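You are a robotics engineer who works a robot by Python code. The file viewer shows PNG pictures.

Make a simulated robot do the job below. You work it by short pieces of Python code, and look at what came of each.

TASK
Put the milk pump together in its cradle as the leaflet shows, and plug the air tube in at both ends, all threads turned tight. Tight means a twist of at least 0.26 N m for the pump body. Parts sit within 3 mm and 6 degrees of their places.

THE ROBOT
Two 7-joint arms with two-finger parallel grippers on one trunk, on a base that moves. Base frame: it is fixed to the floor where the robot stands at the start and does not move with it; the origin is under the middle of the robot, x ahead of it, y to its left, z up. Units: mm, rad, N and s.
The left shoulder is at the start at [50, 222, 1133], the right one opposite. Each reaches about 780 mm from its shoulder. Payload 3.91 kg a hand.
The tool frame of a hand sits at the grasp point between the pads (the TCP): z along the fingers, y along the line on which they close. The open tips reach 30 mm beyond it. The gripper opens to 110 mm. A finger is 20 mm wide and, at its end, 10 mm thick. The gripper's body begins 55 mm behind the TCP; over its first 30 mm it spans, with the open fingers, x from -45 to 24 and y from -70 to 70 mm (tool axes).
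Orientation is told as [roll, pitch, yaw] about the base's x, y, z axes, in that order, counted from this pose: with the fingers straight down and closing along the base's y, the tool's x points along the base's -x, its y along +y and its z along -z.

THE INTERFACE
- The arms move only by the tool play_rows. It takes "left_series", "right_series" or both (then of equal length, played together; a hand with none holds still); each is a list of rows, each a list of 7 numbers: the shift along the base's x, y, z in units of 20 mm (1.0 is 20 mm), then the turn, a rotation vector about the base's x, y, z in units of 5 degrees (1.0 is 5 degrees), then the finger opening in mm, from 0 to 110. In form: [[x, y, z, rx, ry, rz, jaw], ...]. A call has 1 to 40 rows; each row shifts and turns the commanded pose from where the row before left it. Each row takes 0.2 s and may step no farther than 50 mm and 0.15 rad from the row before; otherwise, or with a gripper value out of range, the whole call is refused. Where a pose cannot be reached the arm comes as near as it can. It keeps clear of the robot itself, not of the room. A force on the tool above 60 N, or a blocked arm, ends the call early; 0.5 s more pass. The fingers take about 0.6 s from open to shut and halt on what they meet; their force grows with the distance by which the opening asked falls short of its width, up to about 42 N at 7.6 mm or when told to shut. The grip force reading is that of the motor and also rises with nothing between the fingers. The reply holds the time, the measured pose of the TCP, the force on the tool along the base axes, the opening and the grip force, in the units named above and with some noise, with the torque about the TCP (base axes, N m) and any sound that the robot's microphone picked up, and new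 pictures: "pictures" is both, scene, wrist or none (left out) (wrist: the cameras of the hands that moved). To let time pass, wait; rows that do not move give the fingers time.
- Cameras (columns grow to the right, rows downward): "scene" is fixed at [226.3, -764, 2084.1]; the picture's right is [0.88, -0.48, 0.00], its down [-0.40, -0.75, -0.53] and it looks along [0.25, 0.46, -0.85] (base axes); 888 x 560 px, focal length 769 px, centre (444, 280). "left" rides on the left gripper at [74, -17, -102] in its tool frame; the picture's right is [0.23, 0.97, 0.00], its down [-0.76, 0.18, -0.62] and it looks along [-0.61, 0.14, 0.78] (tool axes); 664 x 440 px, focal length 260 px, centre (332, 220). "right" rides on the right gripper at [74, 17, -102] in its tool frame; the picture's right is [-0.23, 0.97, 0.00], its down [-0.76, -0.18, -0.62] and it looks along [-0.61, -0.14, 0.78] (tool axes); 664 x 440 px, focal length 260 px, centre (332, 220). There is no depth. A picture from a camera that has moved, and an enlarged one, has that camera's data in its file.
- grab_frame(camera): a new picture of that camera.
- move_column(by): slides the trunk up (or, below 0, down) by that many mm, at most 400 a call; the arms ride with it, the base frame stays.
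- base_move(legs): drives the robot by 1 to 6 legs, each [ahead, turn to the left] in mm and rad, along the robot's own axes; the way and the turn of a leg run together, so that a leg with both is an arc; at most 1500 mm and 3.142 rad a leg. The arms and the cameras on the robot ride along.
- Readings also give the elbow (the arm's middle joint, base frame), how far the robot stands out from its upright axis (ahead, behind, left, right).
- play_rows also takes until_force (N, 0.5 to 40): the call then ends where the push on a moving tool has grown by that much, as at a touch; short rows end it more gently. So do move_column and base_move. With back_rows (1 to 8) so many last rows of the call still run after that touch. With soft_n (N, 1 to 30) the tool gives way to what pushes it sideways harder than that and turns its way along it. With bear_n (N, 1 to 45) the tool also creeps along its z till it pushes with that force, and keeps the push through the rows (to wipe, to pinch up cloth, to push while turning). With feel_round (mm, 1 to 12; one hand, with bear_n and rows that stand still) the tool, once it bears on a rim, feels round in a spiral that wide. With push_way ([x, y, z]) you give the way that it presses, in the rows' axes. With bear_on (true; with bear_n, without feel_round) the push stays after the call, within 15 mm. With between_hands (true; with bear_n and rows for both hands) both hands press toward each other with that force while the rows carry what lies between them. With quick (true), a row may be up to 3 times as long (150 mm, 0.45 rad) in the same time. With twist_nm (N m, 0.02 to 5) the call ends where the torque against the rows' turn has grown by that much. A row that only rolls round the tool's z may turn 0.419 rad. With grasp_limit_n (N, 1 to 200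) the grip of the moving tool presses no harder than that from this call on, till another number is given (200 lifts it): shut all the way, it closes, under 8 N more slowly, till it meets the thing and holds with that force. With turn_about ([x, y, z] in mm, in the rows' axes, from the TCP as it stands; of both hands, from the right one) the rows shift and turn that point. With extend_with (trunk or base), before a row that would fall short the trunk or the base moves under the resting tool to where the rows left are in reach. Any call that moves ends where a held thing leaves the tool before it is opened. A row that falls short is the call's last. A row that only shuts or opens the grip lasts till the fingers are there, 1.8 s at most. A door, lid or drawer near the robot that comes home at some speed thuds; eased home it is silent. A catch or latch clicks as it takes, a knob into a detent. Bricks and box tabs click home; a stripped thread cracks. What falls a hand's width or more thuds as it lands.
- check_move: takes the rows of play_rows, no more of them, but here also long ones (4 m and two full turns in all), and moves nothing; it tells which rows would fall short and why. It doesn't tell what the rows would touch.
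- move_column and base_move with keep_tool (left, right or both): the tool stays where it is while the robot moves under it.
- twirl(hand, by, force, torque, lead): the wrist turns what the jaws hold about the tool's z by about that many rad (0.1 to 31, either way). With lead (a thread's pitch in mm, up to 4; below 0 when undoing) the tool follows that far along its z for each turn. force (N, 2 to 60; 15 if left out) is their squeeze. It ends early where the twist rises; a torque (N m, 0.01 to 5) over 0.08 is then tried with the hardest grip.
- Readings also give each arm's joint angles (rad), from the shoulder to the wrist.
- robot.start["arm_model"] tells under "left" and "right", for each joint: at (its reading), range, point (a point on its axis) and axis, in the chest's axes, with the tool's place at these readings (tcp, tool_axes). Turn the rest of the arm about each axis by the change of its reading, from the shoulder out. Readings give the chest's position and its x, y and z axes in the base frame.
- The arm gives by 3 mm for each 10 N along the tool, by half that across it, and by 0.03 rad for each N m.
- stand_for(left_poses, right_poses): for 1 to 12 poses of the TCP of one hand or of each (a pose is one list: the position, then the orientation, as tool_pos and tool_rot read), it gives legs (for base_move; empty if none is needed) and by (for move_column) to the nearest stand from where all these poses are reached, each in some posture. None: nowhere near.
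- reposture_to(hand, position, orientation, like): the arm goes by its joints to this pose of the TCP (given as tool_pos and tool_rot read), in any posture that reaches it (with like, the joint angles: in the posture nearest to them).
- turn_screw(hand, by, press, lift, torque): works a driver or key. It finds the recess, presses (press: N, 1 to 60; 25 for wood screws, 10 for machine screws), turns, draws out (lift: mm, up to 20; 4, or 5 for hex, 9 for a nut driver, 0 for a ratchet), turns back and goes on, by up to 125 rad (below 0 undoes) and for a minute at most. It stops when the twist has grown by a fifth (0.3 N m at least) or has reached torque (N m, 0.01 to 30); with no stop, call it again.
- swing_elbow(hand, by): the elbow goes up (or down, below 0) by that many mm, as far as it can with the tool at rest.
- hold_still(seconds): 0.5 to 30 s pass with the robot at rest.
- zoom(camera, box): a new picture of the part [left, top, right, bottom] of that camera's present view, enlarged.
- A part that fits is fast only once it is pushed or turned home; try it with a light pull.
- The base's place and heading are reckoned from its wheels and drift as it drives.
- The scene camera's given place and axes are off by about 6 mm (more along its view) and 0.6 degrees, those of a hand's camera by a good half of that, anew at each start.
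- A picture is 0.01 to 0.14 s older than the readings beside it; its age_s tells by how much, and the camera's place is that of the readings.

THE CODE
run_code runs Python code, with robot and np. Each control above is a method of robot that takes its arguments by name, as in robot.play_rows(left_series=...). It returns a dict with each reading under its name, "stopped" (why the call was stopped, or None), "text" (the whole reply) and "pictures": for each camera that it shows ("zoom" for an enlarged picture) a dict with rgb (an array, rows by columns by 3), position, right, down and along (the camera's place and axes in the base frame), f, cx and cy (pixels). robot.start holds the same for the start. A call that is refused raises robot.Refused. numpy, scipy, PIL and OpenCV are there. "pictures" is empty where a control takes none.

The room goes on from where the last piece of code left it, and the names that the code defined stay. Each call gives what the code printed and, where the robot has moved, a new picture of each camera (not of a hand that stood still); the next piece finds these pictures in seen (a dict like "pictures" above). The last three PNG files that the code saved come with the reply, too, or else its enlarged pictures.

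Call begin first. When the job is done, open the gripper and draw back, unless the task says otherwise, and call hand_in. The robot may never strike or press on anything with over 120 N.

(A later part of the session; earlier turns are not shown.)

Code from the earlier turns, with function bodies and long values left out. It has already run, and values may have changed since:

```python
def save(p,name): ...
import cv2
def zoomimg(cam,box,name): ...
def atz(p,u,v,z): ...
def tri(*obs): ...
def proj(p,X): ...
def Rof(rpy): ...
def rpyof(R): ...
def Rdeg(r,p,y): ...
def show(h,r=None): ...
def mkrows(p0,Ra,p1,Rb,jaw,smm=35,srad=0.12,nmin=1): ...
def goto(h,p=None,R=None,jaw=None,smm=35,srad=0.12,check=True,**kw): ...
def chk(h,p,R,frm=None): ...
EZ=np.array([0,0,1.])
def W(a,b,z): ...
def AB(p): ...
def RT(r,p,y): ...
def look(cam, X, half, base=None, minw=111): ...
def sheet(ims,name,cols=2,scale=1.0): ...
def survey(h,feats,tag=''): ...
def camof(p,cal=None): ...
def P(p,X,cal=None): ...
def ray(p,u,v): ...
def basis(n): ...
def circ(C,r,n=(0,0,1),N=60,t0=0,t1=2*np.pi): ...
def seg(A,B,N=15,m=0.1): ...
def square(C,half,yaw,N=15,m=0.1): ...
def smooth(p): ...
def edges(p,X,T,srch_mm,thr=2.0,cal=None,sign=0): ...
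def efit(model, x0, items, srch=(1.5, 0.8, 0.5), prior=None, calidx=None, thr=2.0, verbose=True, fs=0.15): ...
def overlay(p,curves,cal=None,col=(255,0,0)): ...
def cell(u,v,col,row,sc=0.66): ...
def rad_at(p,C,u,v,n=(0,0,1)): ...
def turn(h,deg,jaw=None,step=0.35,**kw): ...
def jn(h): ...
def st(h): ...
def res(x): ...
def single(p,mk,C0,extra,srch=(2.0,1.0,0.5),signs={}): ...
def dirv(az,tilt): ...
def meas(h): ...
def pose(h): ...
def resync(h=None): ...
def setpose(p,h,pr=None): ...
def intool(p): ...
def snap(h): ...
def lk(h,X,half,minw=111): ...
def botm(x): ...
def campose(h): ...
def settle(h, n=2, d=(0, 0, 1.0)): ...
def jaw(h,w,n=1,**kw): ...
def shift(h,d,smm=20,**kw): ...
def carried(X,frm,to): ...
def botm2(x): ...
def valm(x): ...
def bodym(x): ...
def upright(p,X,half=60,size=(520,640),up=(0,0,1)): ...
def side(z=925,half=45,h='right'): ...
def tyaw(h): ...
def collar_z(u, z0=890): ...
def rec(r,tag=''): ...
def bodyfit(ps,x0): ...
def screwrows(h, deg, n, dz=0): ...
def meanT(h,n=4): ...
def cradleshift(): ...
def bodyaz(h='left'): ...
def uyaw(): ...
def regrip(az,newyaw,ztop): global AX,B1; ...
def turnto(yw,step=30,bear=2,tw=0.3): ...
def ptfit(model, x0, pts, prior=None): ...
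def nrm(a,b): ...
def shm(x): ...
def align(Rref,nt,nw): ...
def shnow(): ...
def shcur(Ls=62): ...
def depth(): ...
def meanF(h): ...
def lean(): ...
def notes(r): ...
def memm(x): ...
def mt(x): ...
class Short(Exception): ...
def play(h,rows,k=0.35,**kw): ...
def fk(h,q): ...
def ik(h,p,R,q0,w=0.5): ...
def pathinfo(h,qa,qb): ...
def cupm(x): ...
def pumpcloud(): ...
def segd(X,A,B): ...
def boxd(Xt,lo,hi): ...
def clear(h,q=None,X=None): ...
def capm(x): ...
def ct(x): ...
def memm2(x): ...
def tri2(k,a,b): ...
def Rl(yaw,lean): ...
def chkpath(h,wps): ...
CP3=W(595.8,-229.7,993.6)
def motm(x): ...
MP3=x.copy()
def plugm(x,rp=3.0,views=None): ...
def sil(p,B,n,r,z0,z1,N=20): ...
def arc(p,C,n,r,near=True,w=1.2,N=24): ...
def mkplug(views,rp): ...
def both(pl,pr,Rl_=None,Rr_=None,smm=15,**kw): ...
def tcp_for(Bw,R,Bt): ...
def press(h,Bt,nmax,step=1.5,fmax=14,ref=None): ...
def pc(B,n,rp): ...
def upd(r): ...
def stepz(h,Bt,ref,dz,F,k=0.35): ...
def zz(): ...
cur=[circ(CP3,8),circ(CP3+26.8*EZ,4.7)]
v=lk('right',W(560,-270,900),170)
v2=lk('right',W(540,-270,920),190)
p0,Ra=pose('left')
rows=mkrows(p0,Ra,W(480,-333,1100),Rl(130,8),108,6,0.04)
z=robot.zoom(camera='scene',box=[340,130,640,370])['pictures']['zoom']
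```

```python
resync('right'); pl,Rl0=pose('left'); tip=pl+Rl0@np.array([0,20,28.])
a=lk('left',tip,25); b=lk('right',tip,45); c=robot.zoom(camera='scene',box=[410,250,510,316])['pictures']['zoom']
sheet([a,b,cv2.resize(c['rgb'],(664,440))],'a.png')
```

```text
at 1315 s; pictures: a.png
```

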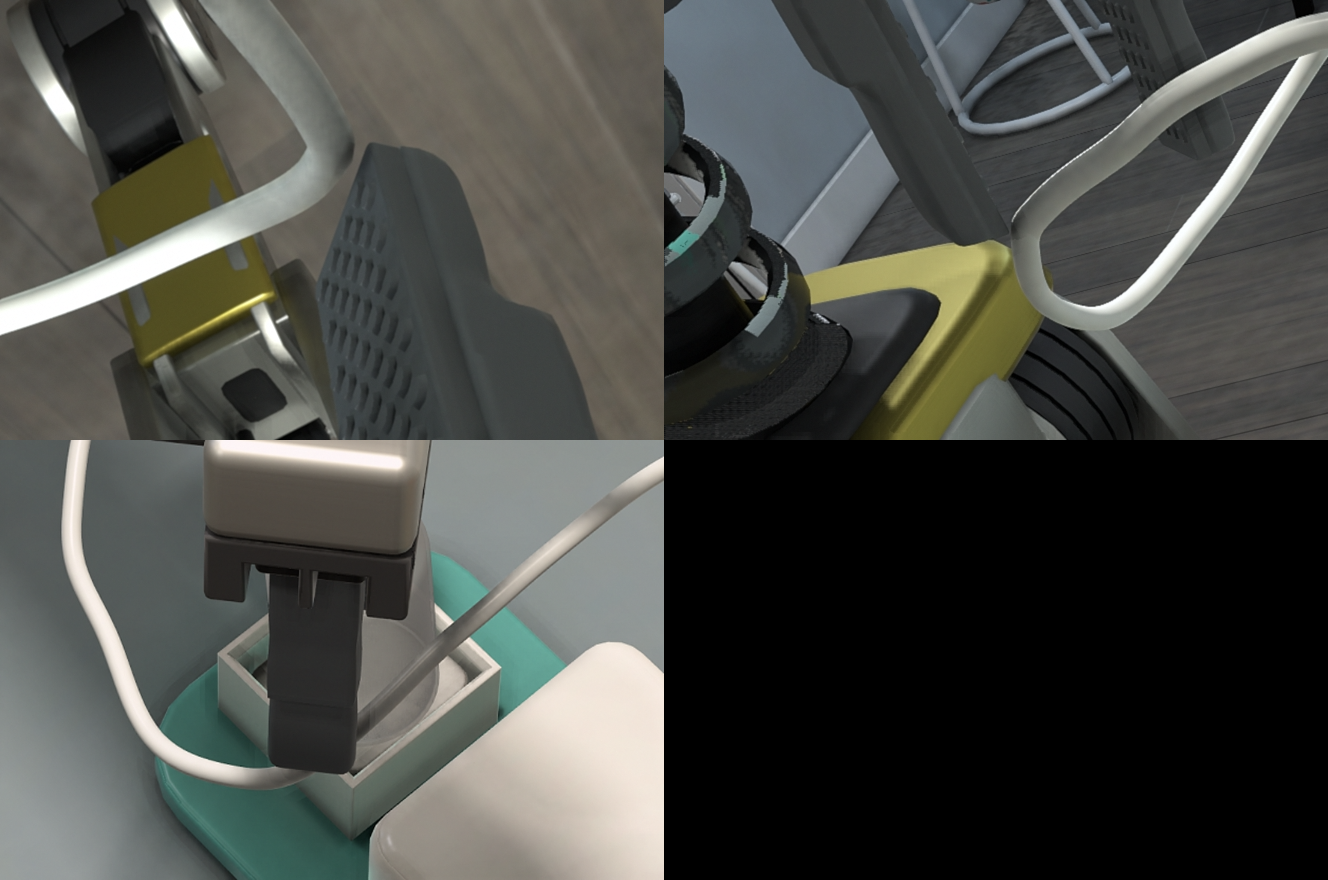

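```python
ims=[]
for p in [W(470,-325,1125),W(462,-318,1150),W(460,-310,1175)]:
    goto('left',p,Rl(130,10),smm=3,until_force=2.0); print(AB(pose('left')[0]),AB(meanF('left')))
    ims.append(robot.zoom(camera='scene',box=[340,130,640,370])['pictures']['zoom']['rgb'])
ims.append(snap('right')['rgb']); sheet(ims,'a.png',scale=0.8)
```

```text
[ 469.4 -325.1 1125.6] [ 0.  -0.1  0.2]
[ 462.  -317.5 1150.2] [-0.3  0.   0.1]
[ 460.2 -309.7 1175.4] [ 0.4 -0.1 -0.1]
at 1324 s; pictures: scene, left, a.png
```

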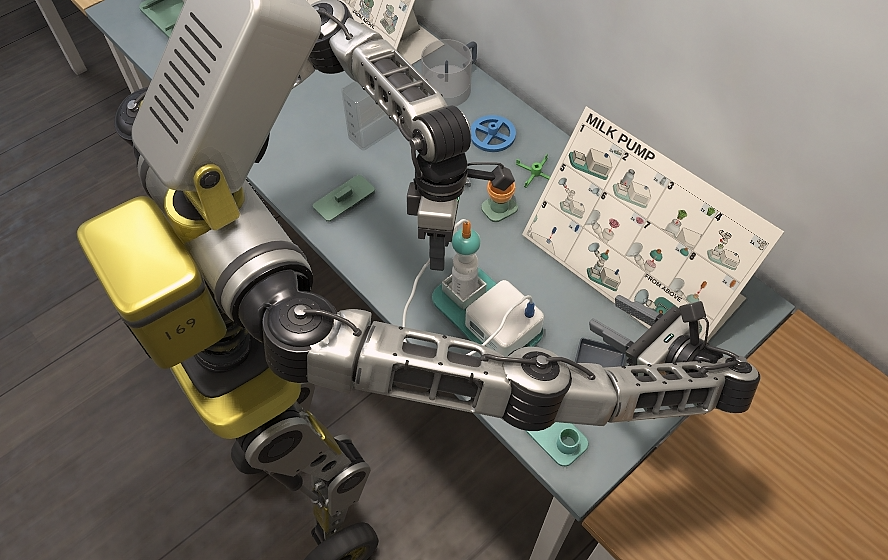

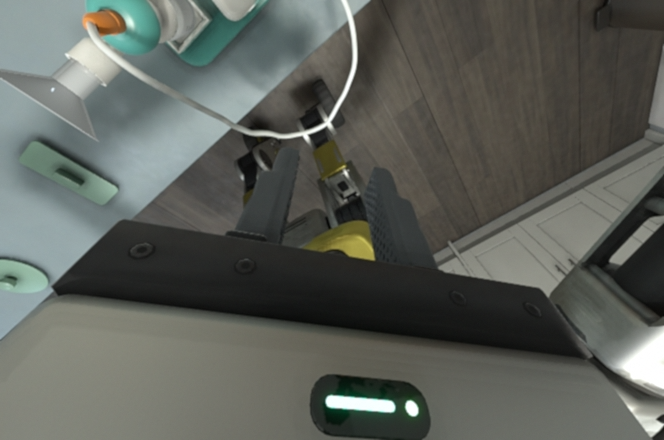

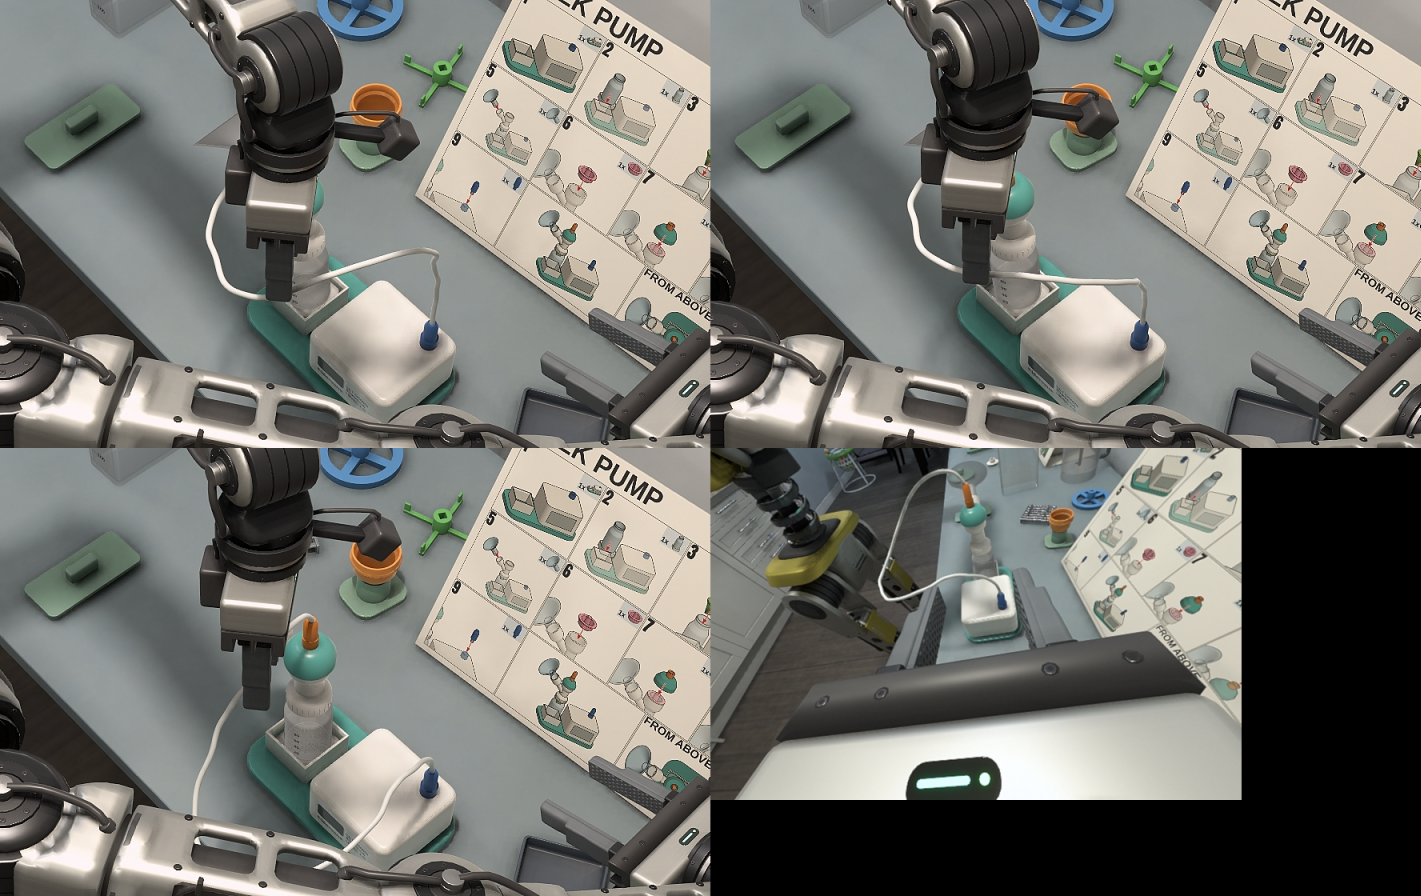

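```python
chkpath('left',[(W(470,-200,1220),Rl(130,10)),(W(500,-20,1150),RT(0,35,60))])
goto('left',W(470,-200,1220),Rl(130,10),smm=20); st('left')
upd(robot.hold_still(seconds=3))
goto('right',W(610,-470,1010),RT(0,72,-90),jaw=108,smm=20); settle('right',2); st('right')
A1=lk('right',CP3-5*EZ,45); A2=lk('right',W(597,-230,850),70); A3=lk('right',MP3+10*EZ,30)
sheet([overlay(A1,cur),A2,overlay(A3,[circ(MP3,9),circ(MP3+26.8*EZ,4.7)]),snap('right')],'a.png')
```

```text
every row is in reach
left ab [ 469.6 -200.6 1219.7] rpyT [  9.9  -0.1 130. ] F [0.6, -0.1, 0.0] T [0.03, 0.01, 0.03] gap 39.9 gf 0.0 j [1.95, 0.14, -1.35, 1.72, -1.05, 1.63, 0.93] elb [ 537.5   96.6 1343.6] stop None
right ab [ 610.  -471.8 1009. ] rpyT [ -0.7  71.9 -90.5] F [0.3, -0.4, 0.3] T [0.01, 0.02, 0.0] gap 107.8 gf 0.0 j [1.4, 0.97, -1.89, 0.95, -0.16, 1.6, -2.03] elb [ 352.8 -586.3 1186.5] stop None
at 1333 s; pictures: scene, right, left, a.png
```

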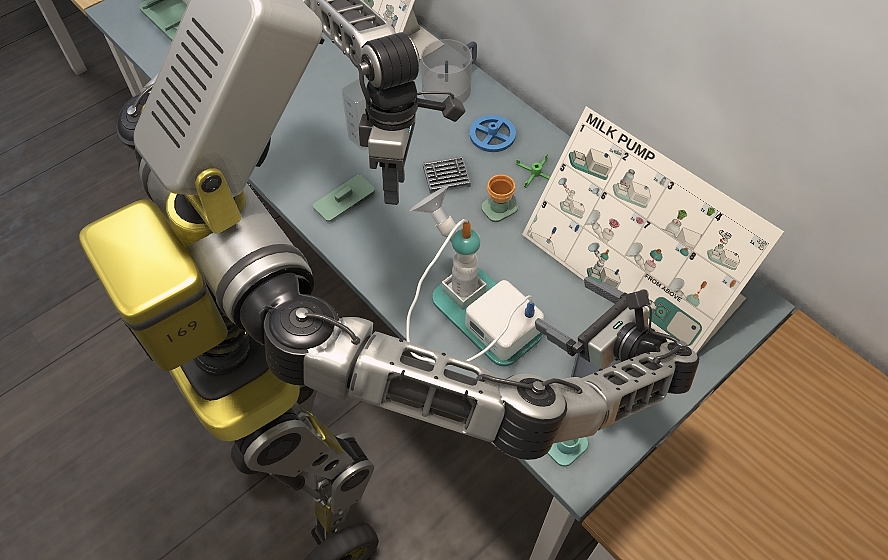

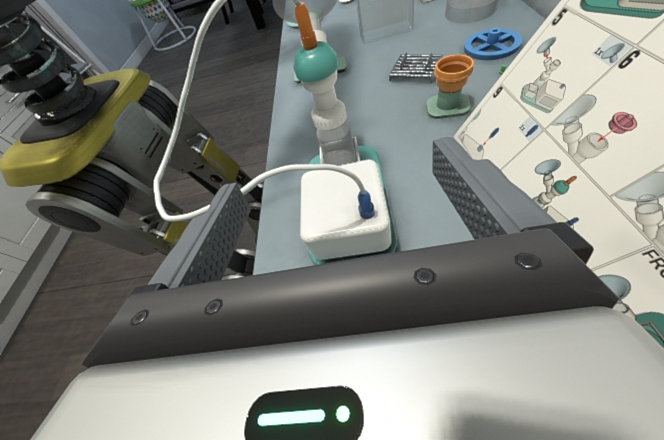

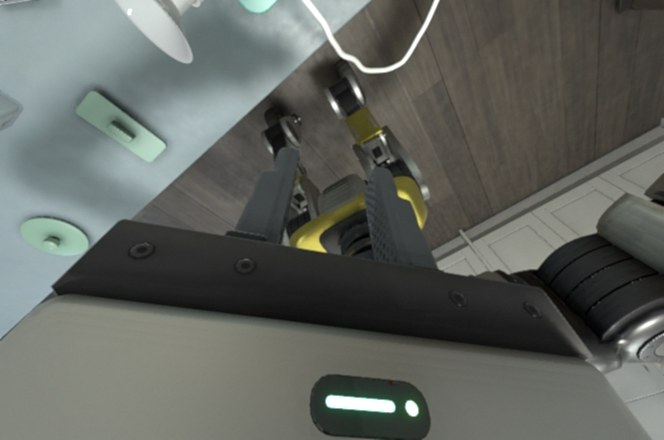

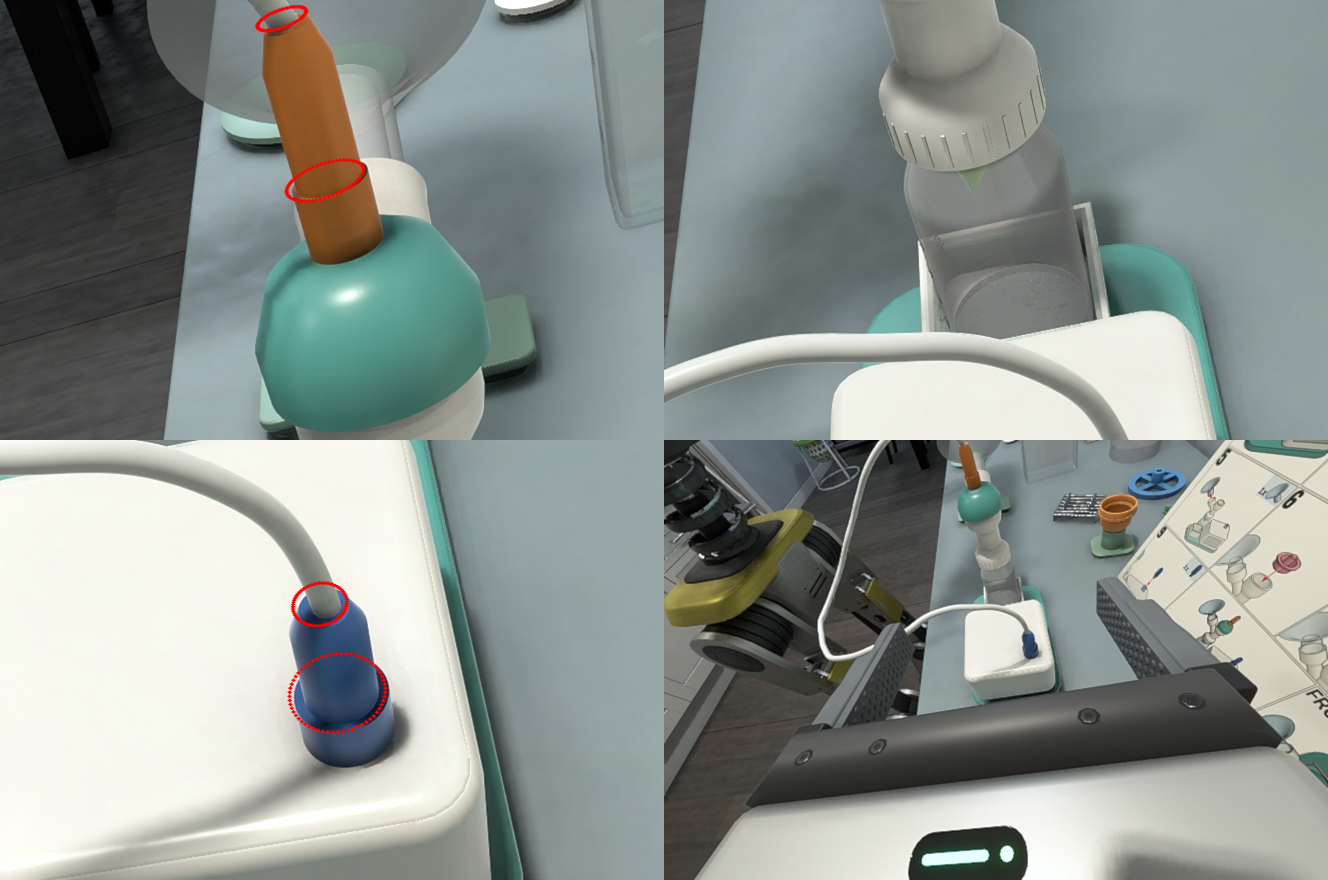

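```python
goto('right',W(600,-520,1080),RT(0,62,-90),smm=20)
pth=[(W(520,-60,1200),RT(0,10,110)),(W(590,-30,1120),RT(0,45,90)),(W(500,-60,950),RT(0,55,115))]
q=jn('left')
for p,R in pth:
    q,e=ik('left',p,R,q); pp,RR,pts=fk('left',q); print(AB(p),q.round(2).tolist(),round(e,1),'elb',AB(pts[3]).round(),'wr',AB(pts[5]).round(),clear('left',q))
chkpath('left',pth)
for p,R in pth[:2]: goto('left',p,R,jaw=108,smm=25)
settle('left',2); L1=lk('left',W(598,-180,980),75); L2=lk('left',W(597,-230,810),55); st('left')
sheet([overlay(L1,cur),L2],'a.png')
```

```text
[ 520.  -60. 1200.] [1.86, 0.66, -1.27, 2.1, -1.19, 1.69, 0.43] 0.0 elb [ 517.  246. 1300.] wr [ 509.  -29. 1387.] {'upper': 379, 'fore': 339, 'wrist': 249, 'body': 250, 'box': 284, 'cam': 274}
[ 590.  -30. 1120.] [1.36, 1.1, -1.22, 2.09, -1.19, 1.07, -0.54] 0.0 elb [ 443.  347. 1200.] wr [ 590.  104. 1254.] {'upper': 388, 'fore': 292, 'wrist': 200, 'body': 206, 'box': 226, 'cam': 238}
[500. -60. 950.] [0.18, 1.04, -0.88, 2.43, -2.57, 0.65, 0.22] 0.0 elb [ 335.  352. 1066.] wr [ 434.   81. 1059.] {'upper': 388, 'fore': 197, 'wrist': 112, 'body': 108, 'box': 156, 'cam': 128}
every row is in reach
left ab [ 590.4  -30.6 1120.5] rpyT [-0.2 44.8 89.8] F [0.3, 0.0, 0.1] T [-0.03, 0.0, -0.01] gap 108.0 gf 0.0 j [1.29, 1.08, -1.12, 2.09, -1.22, 1.11, -0.52] elb [ 444.3  344.5 1189.1] stop None
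at 1339 s; pictures: scene, right, left, a.png
```

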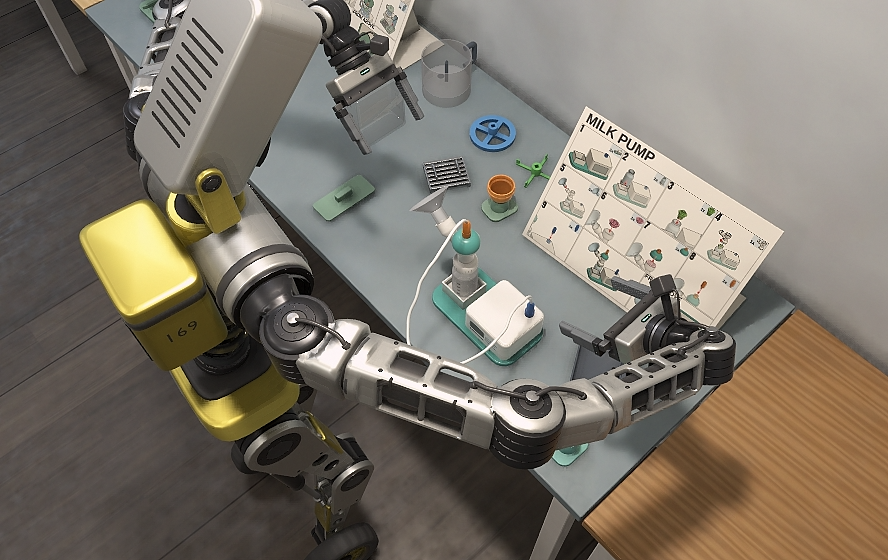

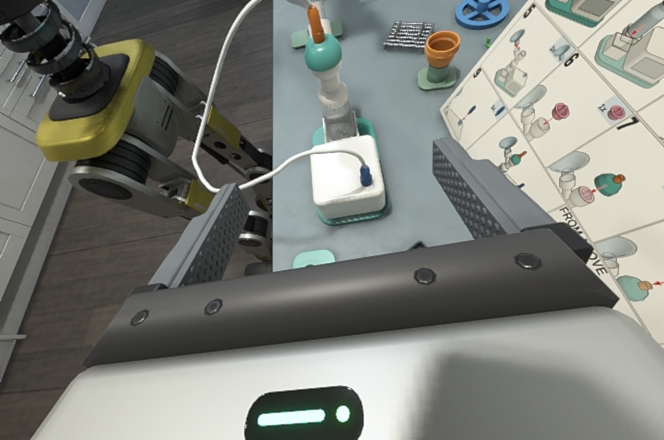

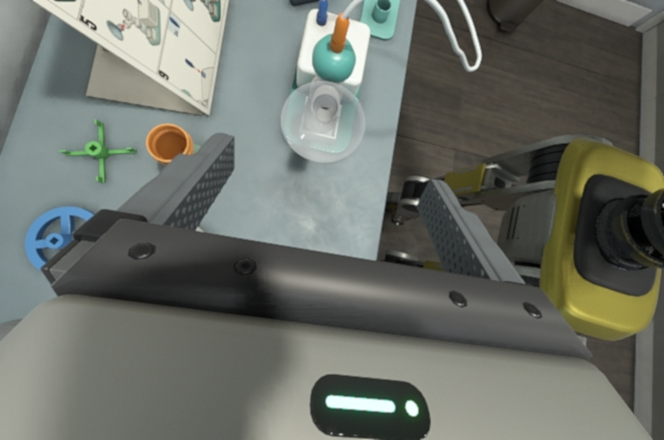

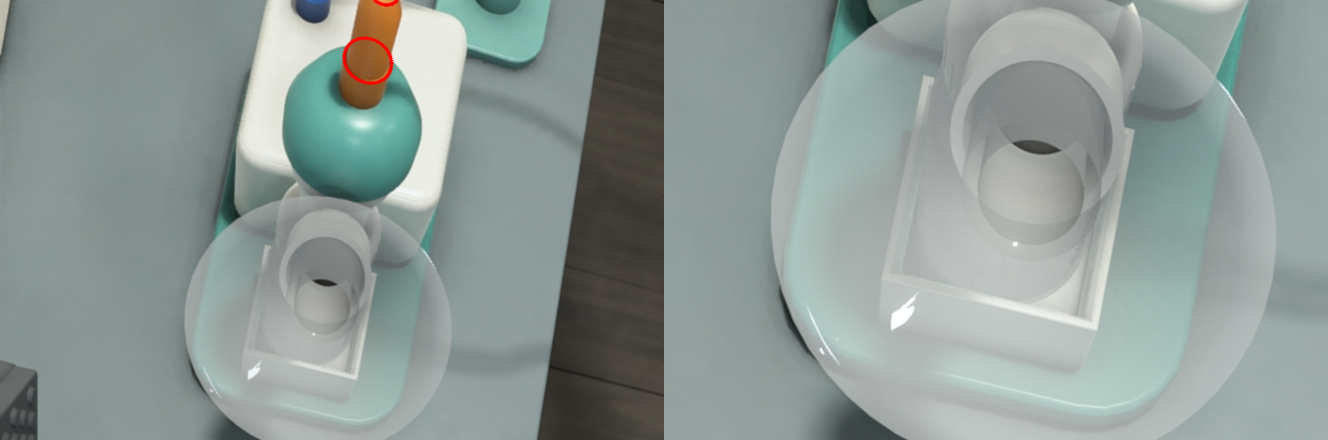

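```python
goto('left',W(490,-20,1050),RT(0,55,115),jaw=100,smm=25)
goto('left',W(480,-60,940),RT(0,62,120),smm=20); settle('left',2); st('left'); print(clear('left'))
L3=lk('left',W(597,-230,830),55); L4=lk('left',W(597,-205,960),70)
goto('left',W(480,-60,1060),RT(0,55,115),smm=20)
sheet([upright(L3,W(597,-230,825),50,(664,600)),upright(L4,W(597,-195,965),85,(664,600))],'a.png')
```

```text
left ab [ 523.5  -22.1 1071.4] rpyT [ -0.6  51.6 106.3] F [0.3, -0.2, -1.0] T [0.01, -0.03, -0.02] gap 100.2 gf 0.0 j [1.07, 1.37, -1.21, 2.51, -1.7, 0.67, -0.04] elb [ 372.1  385.  1194.1] stop None
Traceback (most recent call last):
  File "code151", line 1, in <module>
    goto('left',W(490,-20,1050),RT(0,55,115),jaw=100,smm=25)
    ~~~~^^^^^^^^^^^^^^^^^^^^^^^^^^^^^^^^^^^^^^^^^^^^^^^^^^^^
  File "code5", line 32, in goto
    return play(h,rows,**kw)
  File "code72", line 9, in play
    st(h); raise Short(str(notes(r)))
           ^^^^^^^^^^^^^^^^^^^^^^^^^^
Short: ['left hand out of reach, approached as far as the arm can: row 4 (row 4: joint 4 at its end (1 is at the shoulder); short by 16.0 mm and 0.052 rad)']
at 1340 s; pictures: scene, left
```

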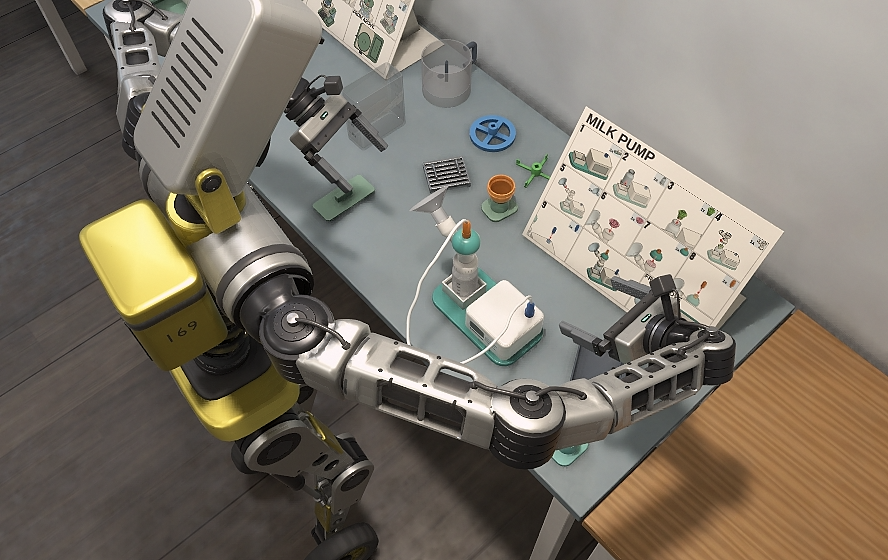

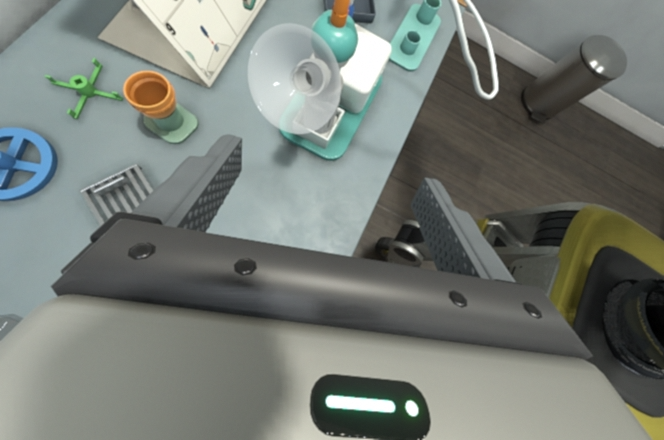

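```python
resync('left')
pth=[(W(505,-80,1060),RT(0,45,115)),(W(480,-120,950),RT(0,52,130))]
q=jn('left')
for p,R in pth:
    q,e=ik('left',p,R,q); pp,RR,pts=fk('left',q); print(AB(p),q.round(2).tolist(),round(e,1),'elb',AB(pts[3]).round(),'wr',AB(pts[5]).round(),clear('left',q))
chkpath('left',pth)
```

```text
[ 505.  -80. 1060.] [1.28, 1.0, -1.41, 2.51, -2.09, 0.96, 0.57] 14.8 elb [ 462.  326. 1177.] wr [ 467.   38. 1196.] {'upper': 384, 'fore': 223, 'wrist': 132, 'body': 136, 'box': 158, 'cam': 168}
[ 480. -120.  950.] [-0.6, -0.32, -0.28, 2.46, -2.86, 1.26, -0.85] 14.1 elb [109.  29. 981.] wr [ 387.    9. 1057.] {'upper': 378, 'fore': 177, 'wrist': 97, 'body': 83, 'box': 140, 'cam': 104}
left hand would fall short: row 1, 2, 3, 4 (row 1: joint 4 at its end (1 is at the shoulder); short by 29.0 mm and 0.087 rad; another posture of the arm reaches the last pose; with extend_with the robot looks for a place from which the rows are in reach)
at 1340 s; pictures: scene
```

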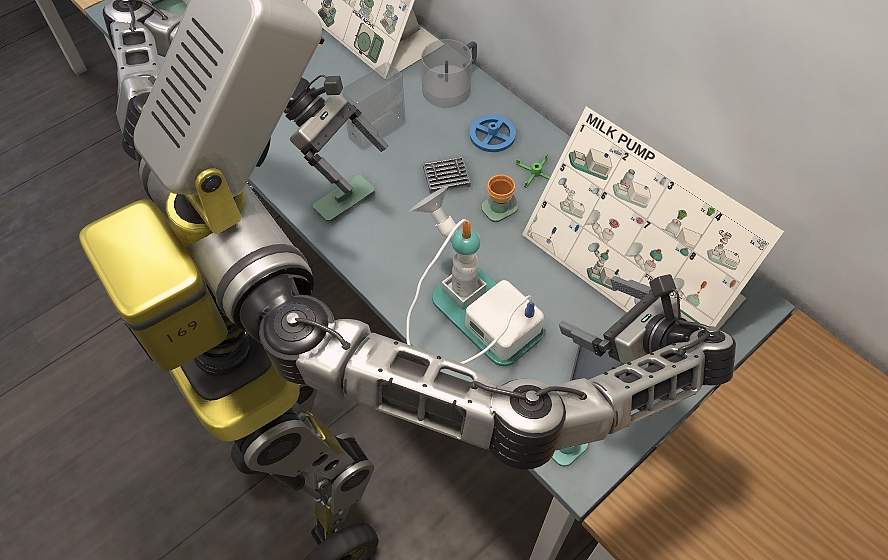

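```python
pth=[(W(620,-10,1090),RT(0,50,85)),(W(690,-50,1060),RT(0,55,65)),(W(695,-70,950),RT(0,60,62))]
q=jn('left'); ok=True
for p,R in pth:
    q,e=ik('left',p,R,q); pp,RR,pts=fk('left',q); c=clear('left',q); print(AB(p),q.round(2).tolist(),round(e,1),'elb',AB(pts[3]).round(),'wr',AB(pts[5]).round(),c); ok&=(e<1 and min(c.values())>60)
chkpath('left',pth)
if ok:
    for p,R in pth: goto('left',p,R,jaw=90,smm=20)
    settle('left',2); st('left')
    L3=lk('left',W(597,-230,830),55); L4=lk('left',W(597,-205,960),70)
    goto('left',*pth[1],smm=20)
    sheet([upright(L3,W(597,-230,825),50,(664,600)),upright(L4,W(597,-195,965),85,(664,600))],'a.png')
```

```text
[ 620.  -10. 1090.] [1.1, 1.07, -1.03, 1.91, -1.11, 1.14, -0.86] 0.0 elb [ 438.  343. 1162.] wr [ 633.  135. 1212.] {'upper': 387, 'fore': 290, 'wrist': 199, 'body': 203, 'box': 220, 'cam': 234}
[ 690.  -50. 1060.] [1.17, 0.65, -1.06, 1.26, -1.02, 1.49, -1.35] 0.0 elb [ 514.  245. 1136.] wr [ 756.   91. 1169.] {'upper': 332, 'fore': 250, 'wrist': 158, 'body': 165, 'box': 182, 'cam': 199}
[695. -70. 950.] [1.03, 0.47, -1.09, 0.93, -1.03, 1.5, -1.67] 0.0 elb [ 514.  197. 1091.] wr [ 772.   75. 1045.] {'upper': 276, 'fore': 188, 'wrist': 103, 'body': 102, 'box': 145, 'cam': 127}
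every row is in reach
left ab [695.4 -70.2 950.5] rpyT [-0.2 60.1 62.2] F [0.1, -0.2, 0.0] T [-0.05, 0.03, -0.03] gap 90.1 gf 0.0 j [1.06, 0.48, -1.18, 0.94, -0.95, 1.46, -1.69] elb [ 517.7  199.7 1098.2] stop None
at 1348 s; pictures: scene, left, a.png
```

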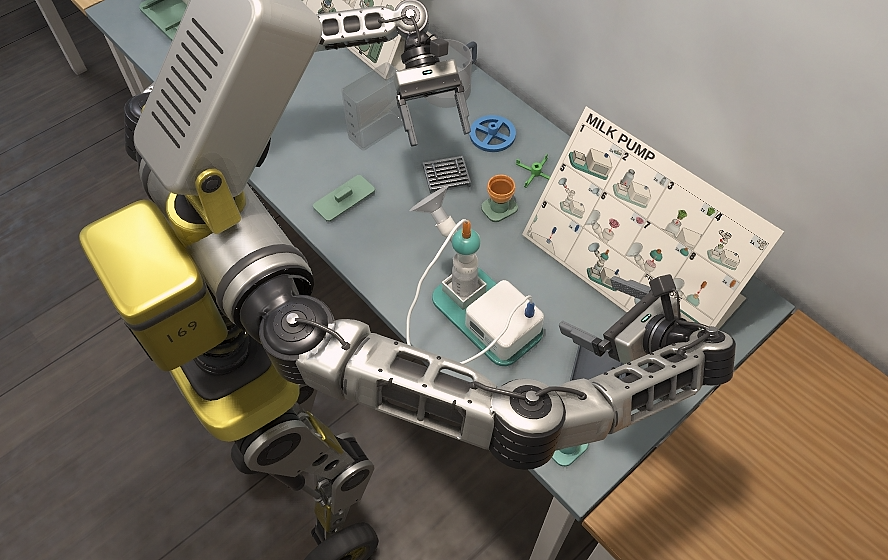

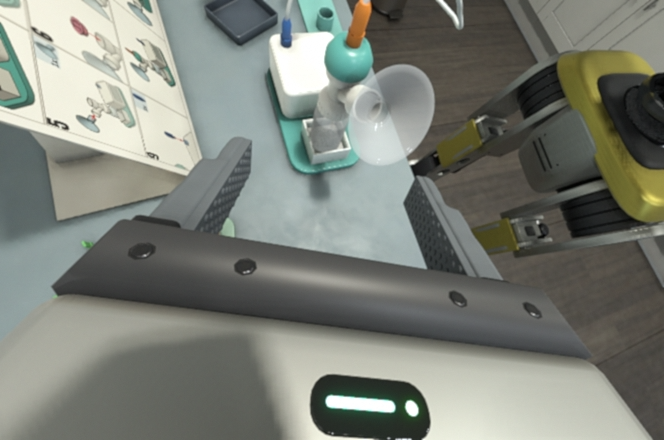

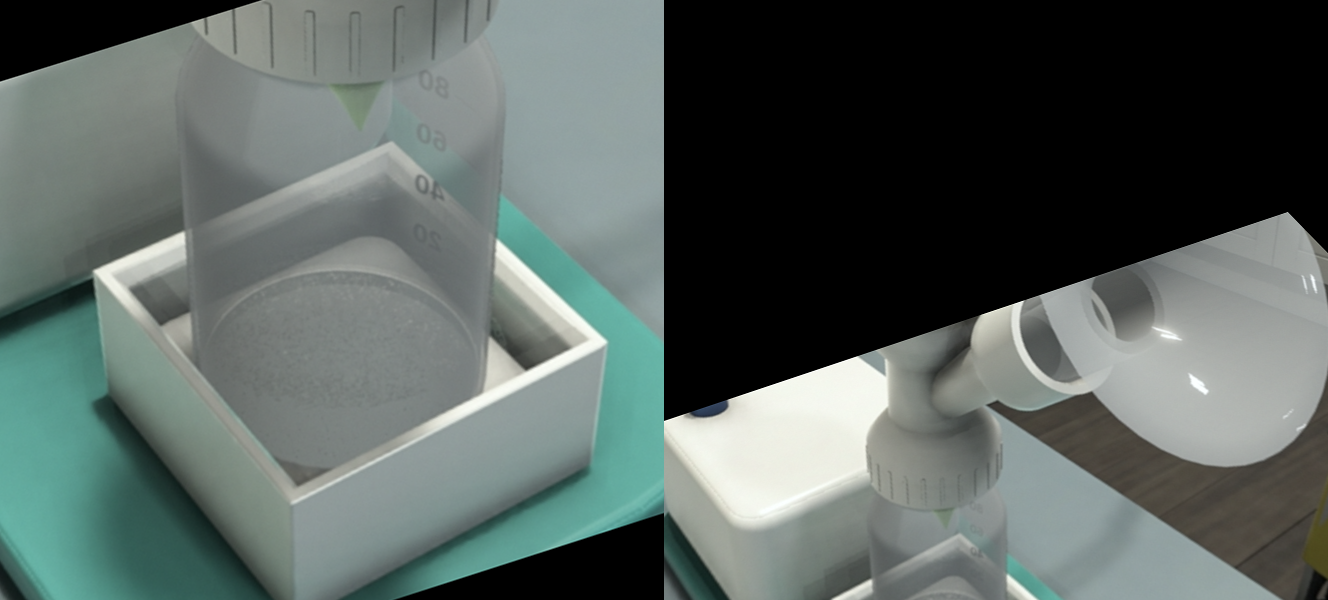

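```python
z=robot.zoom(camera='scene',box=[408,245,524,318])['pictures']['zoom']; save(z,'z.png')
z2=robot.zoom(camera='scene',box=[385,175,535,275])['pictures']['zoom']; save(z2,'z2.png')
print(AB(z['along']),z['f'],z['rgb'].shape)
A2u=upright(A2,W(597,-230,825),50,(664,600)); L2u=upright(L2,W(597,-230,825),50,(664,600)); sheet([A2u,L2u],'a.png')
```

```text
[ 0.3  0.4 -0.8] 5889.1 (560, 888, 3)
at 1348 s; pictures: z.png, z2.png, a.png
```

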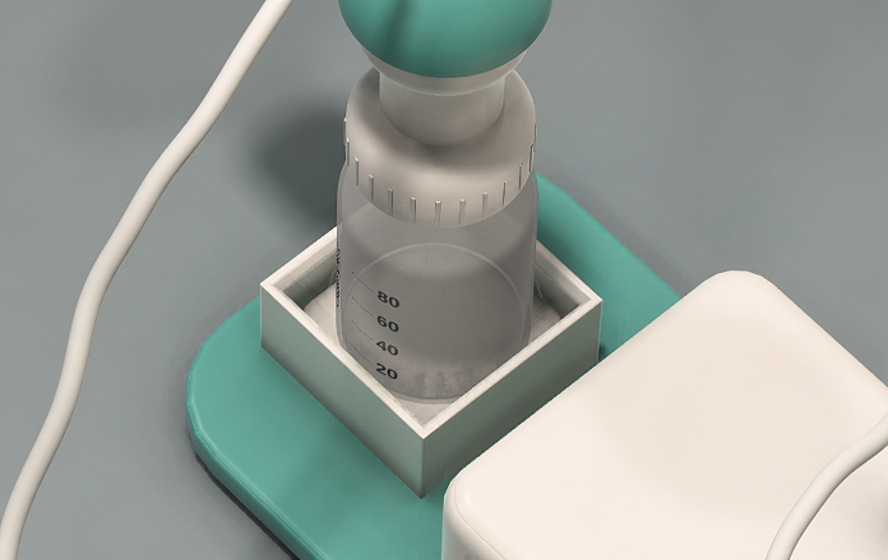

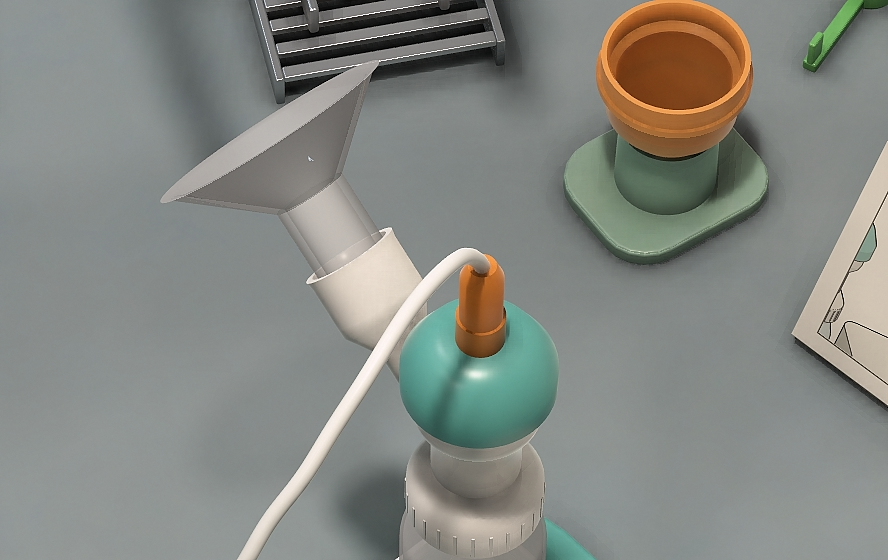

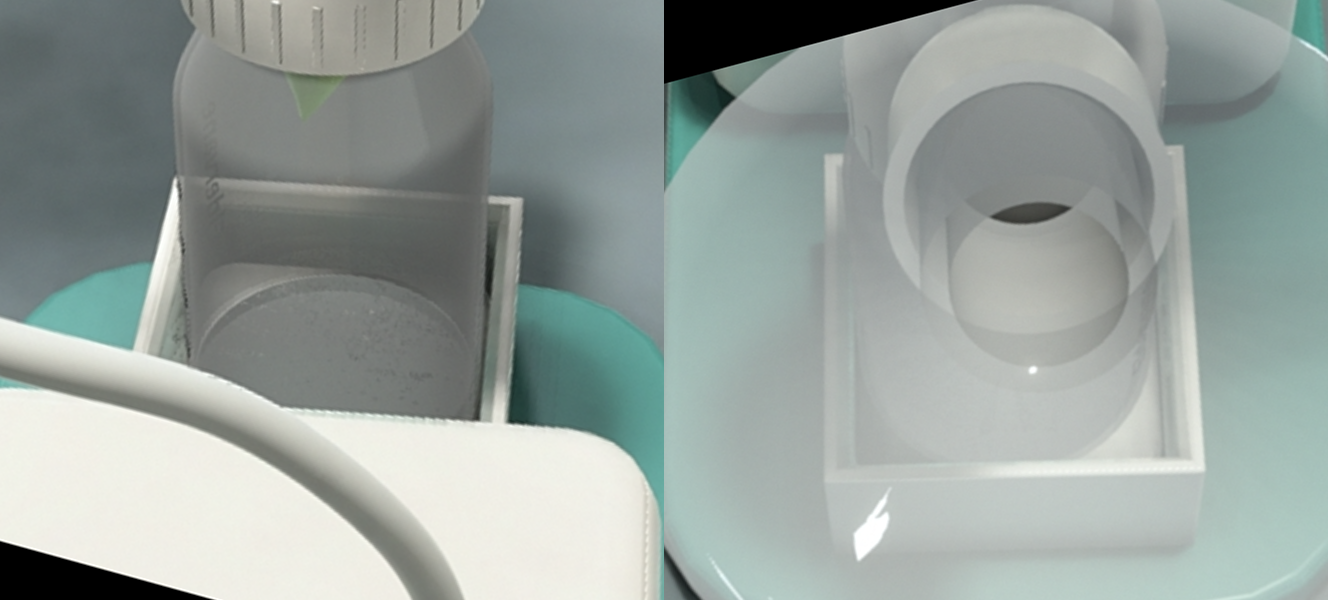

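```python
pl_=[(W(640,40,1150),RT(0,35,70)),(W(600,200,1180),RT(0,10,50))]; pr_=[(W(560,-540,1150),RT(0,35,-75)),(W(500,-620,1180),RT(0,5,-60))]
chkpath('left',pl_); chkpath('right',pr_)
for p,R in pl_: goto('left',p,R,jaw=100,smm=25)
for p,R in pr_: goto('right',p,R,jaw=100,smm=25)
upd(robot.hold_still(seconds=5)); st('left'); st('right')
sc=robot.grab_frame(camera='scene')['pictures']['scene']
sheet([robot.start['pictures']['scene']['rgb'],sc['rgb']],'a.png',cols=1)
z=robot.zoom(camera='scene',box=[340,170,660,400])['pictures']['zoom']; save(z,'z.png')
```

```text
every row is in reach
every row is in reach
left ab [ 600.6  200.1 1179.8] rpyT [-0.  10.  50.1] F [-0.2, 0.6, 0.0] T [-0.01, 0.0, 0.01] gap 99.8 gf 0.1 j [1.59, 1.25, -1.14, 1.77, -1.27, 2.01, -1.52] elb [ 405.8  372.9 1241.8] stop None
right ab [ 499.7 -619.7 1179.8] rpyT [  0.   5. -60.] F [-0.2, -0.2, -0.4] T [-0.01, 0.01, -0.04] gap 100.1 gf 0.2 j [2.22, 1.37, -1.89, 1.53, -1.37, 1.94, -2.03] elb [ 235.3 -622.3 1274.6] stop None
at 1360 s; pictures: scene, right, left, a.png, z.png
```

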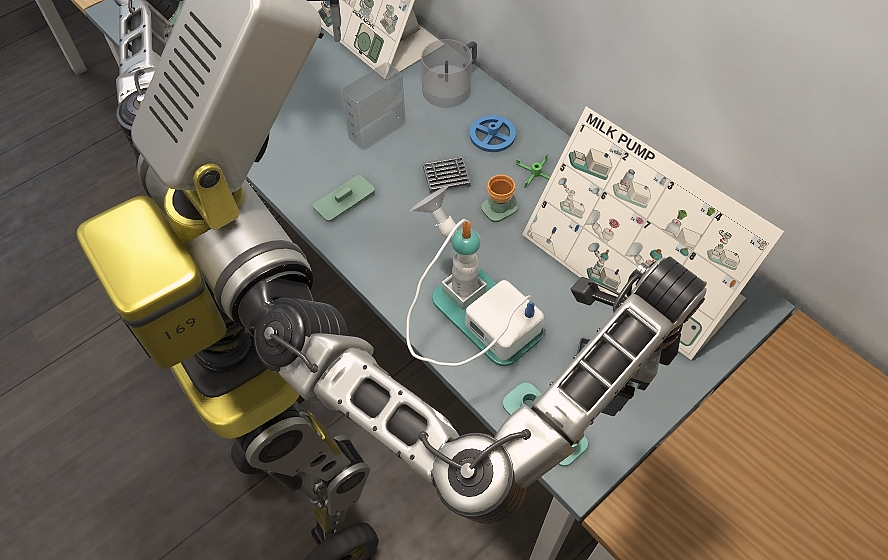

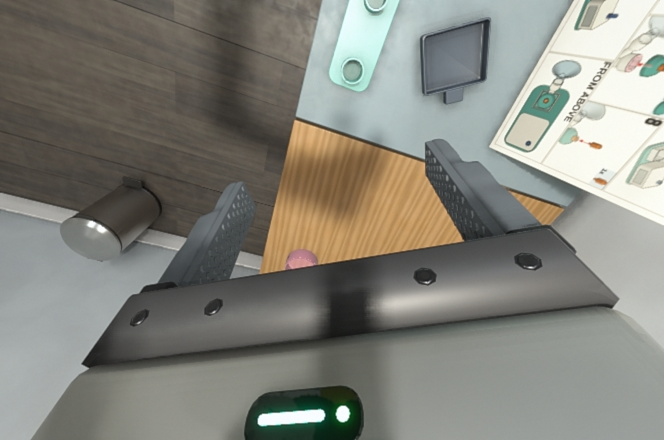

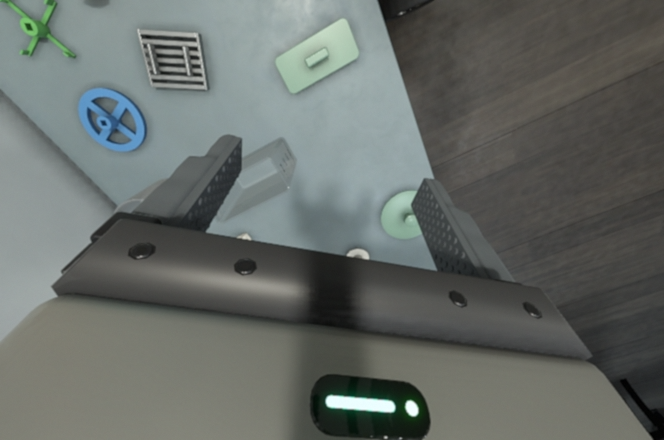

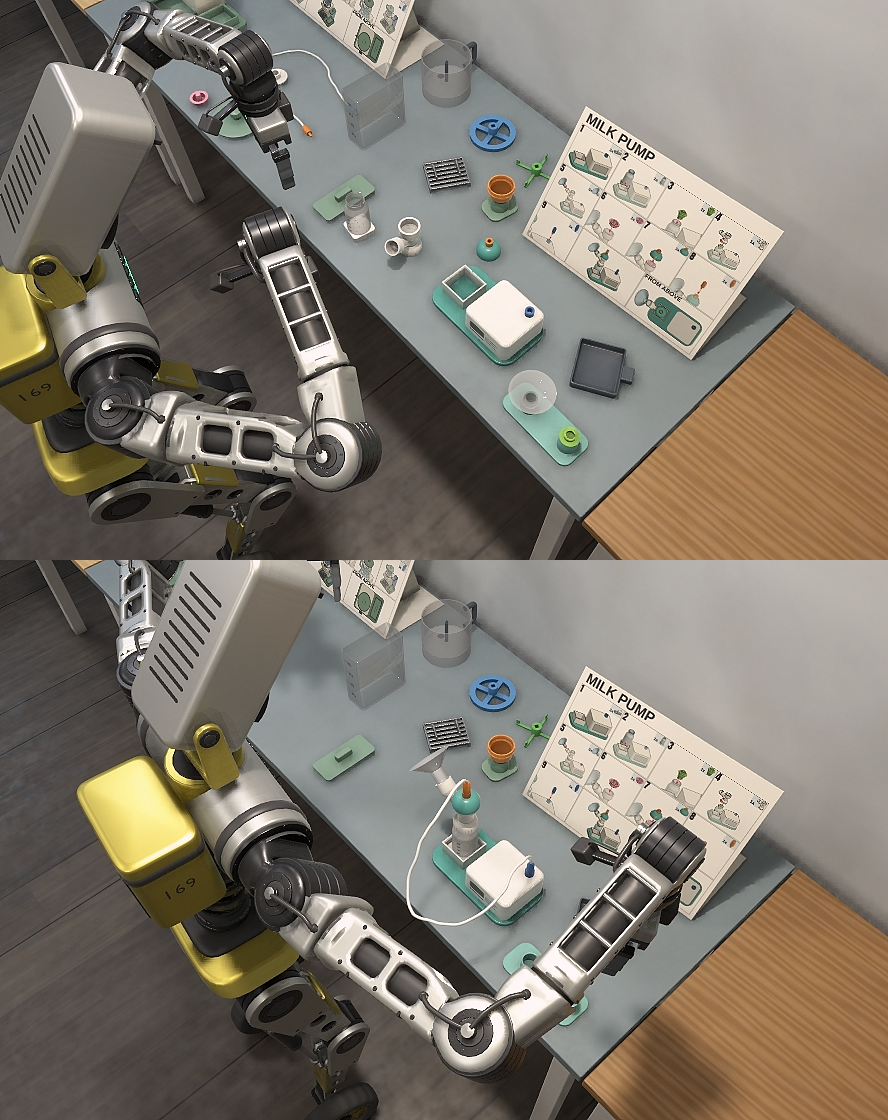

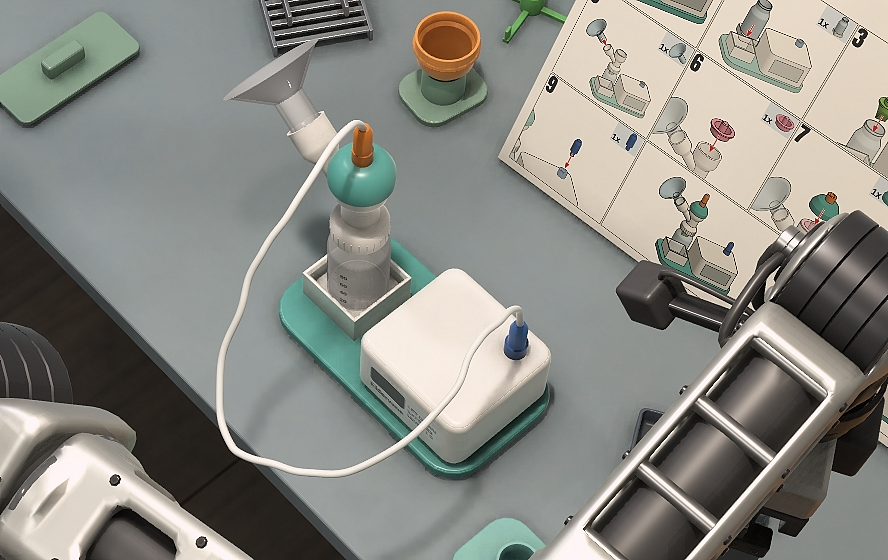

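Request:
hand_in()

```text
Handed in.
```

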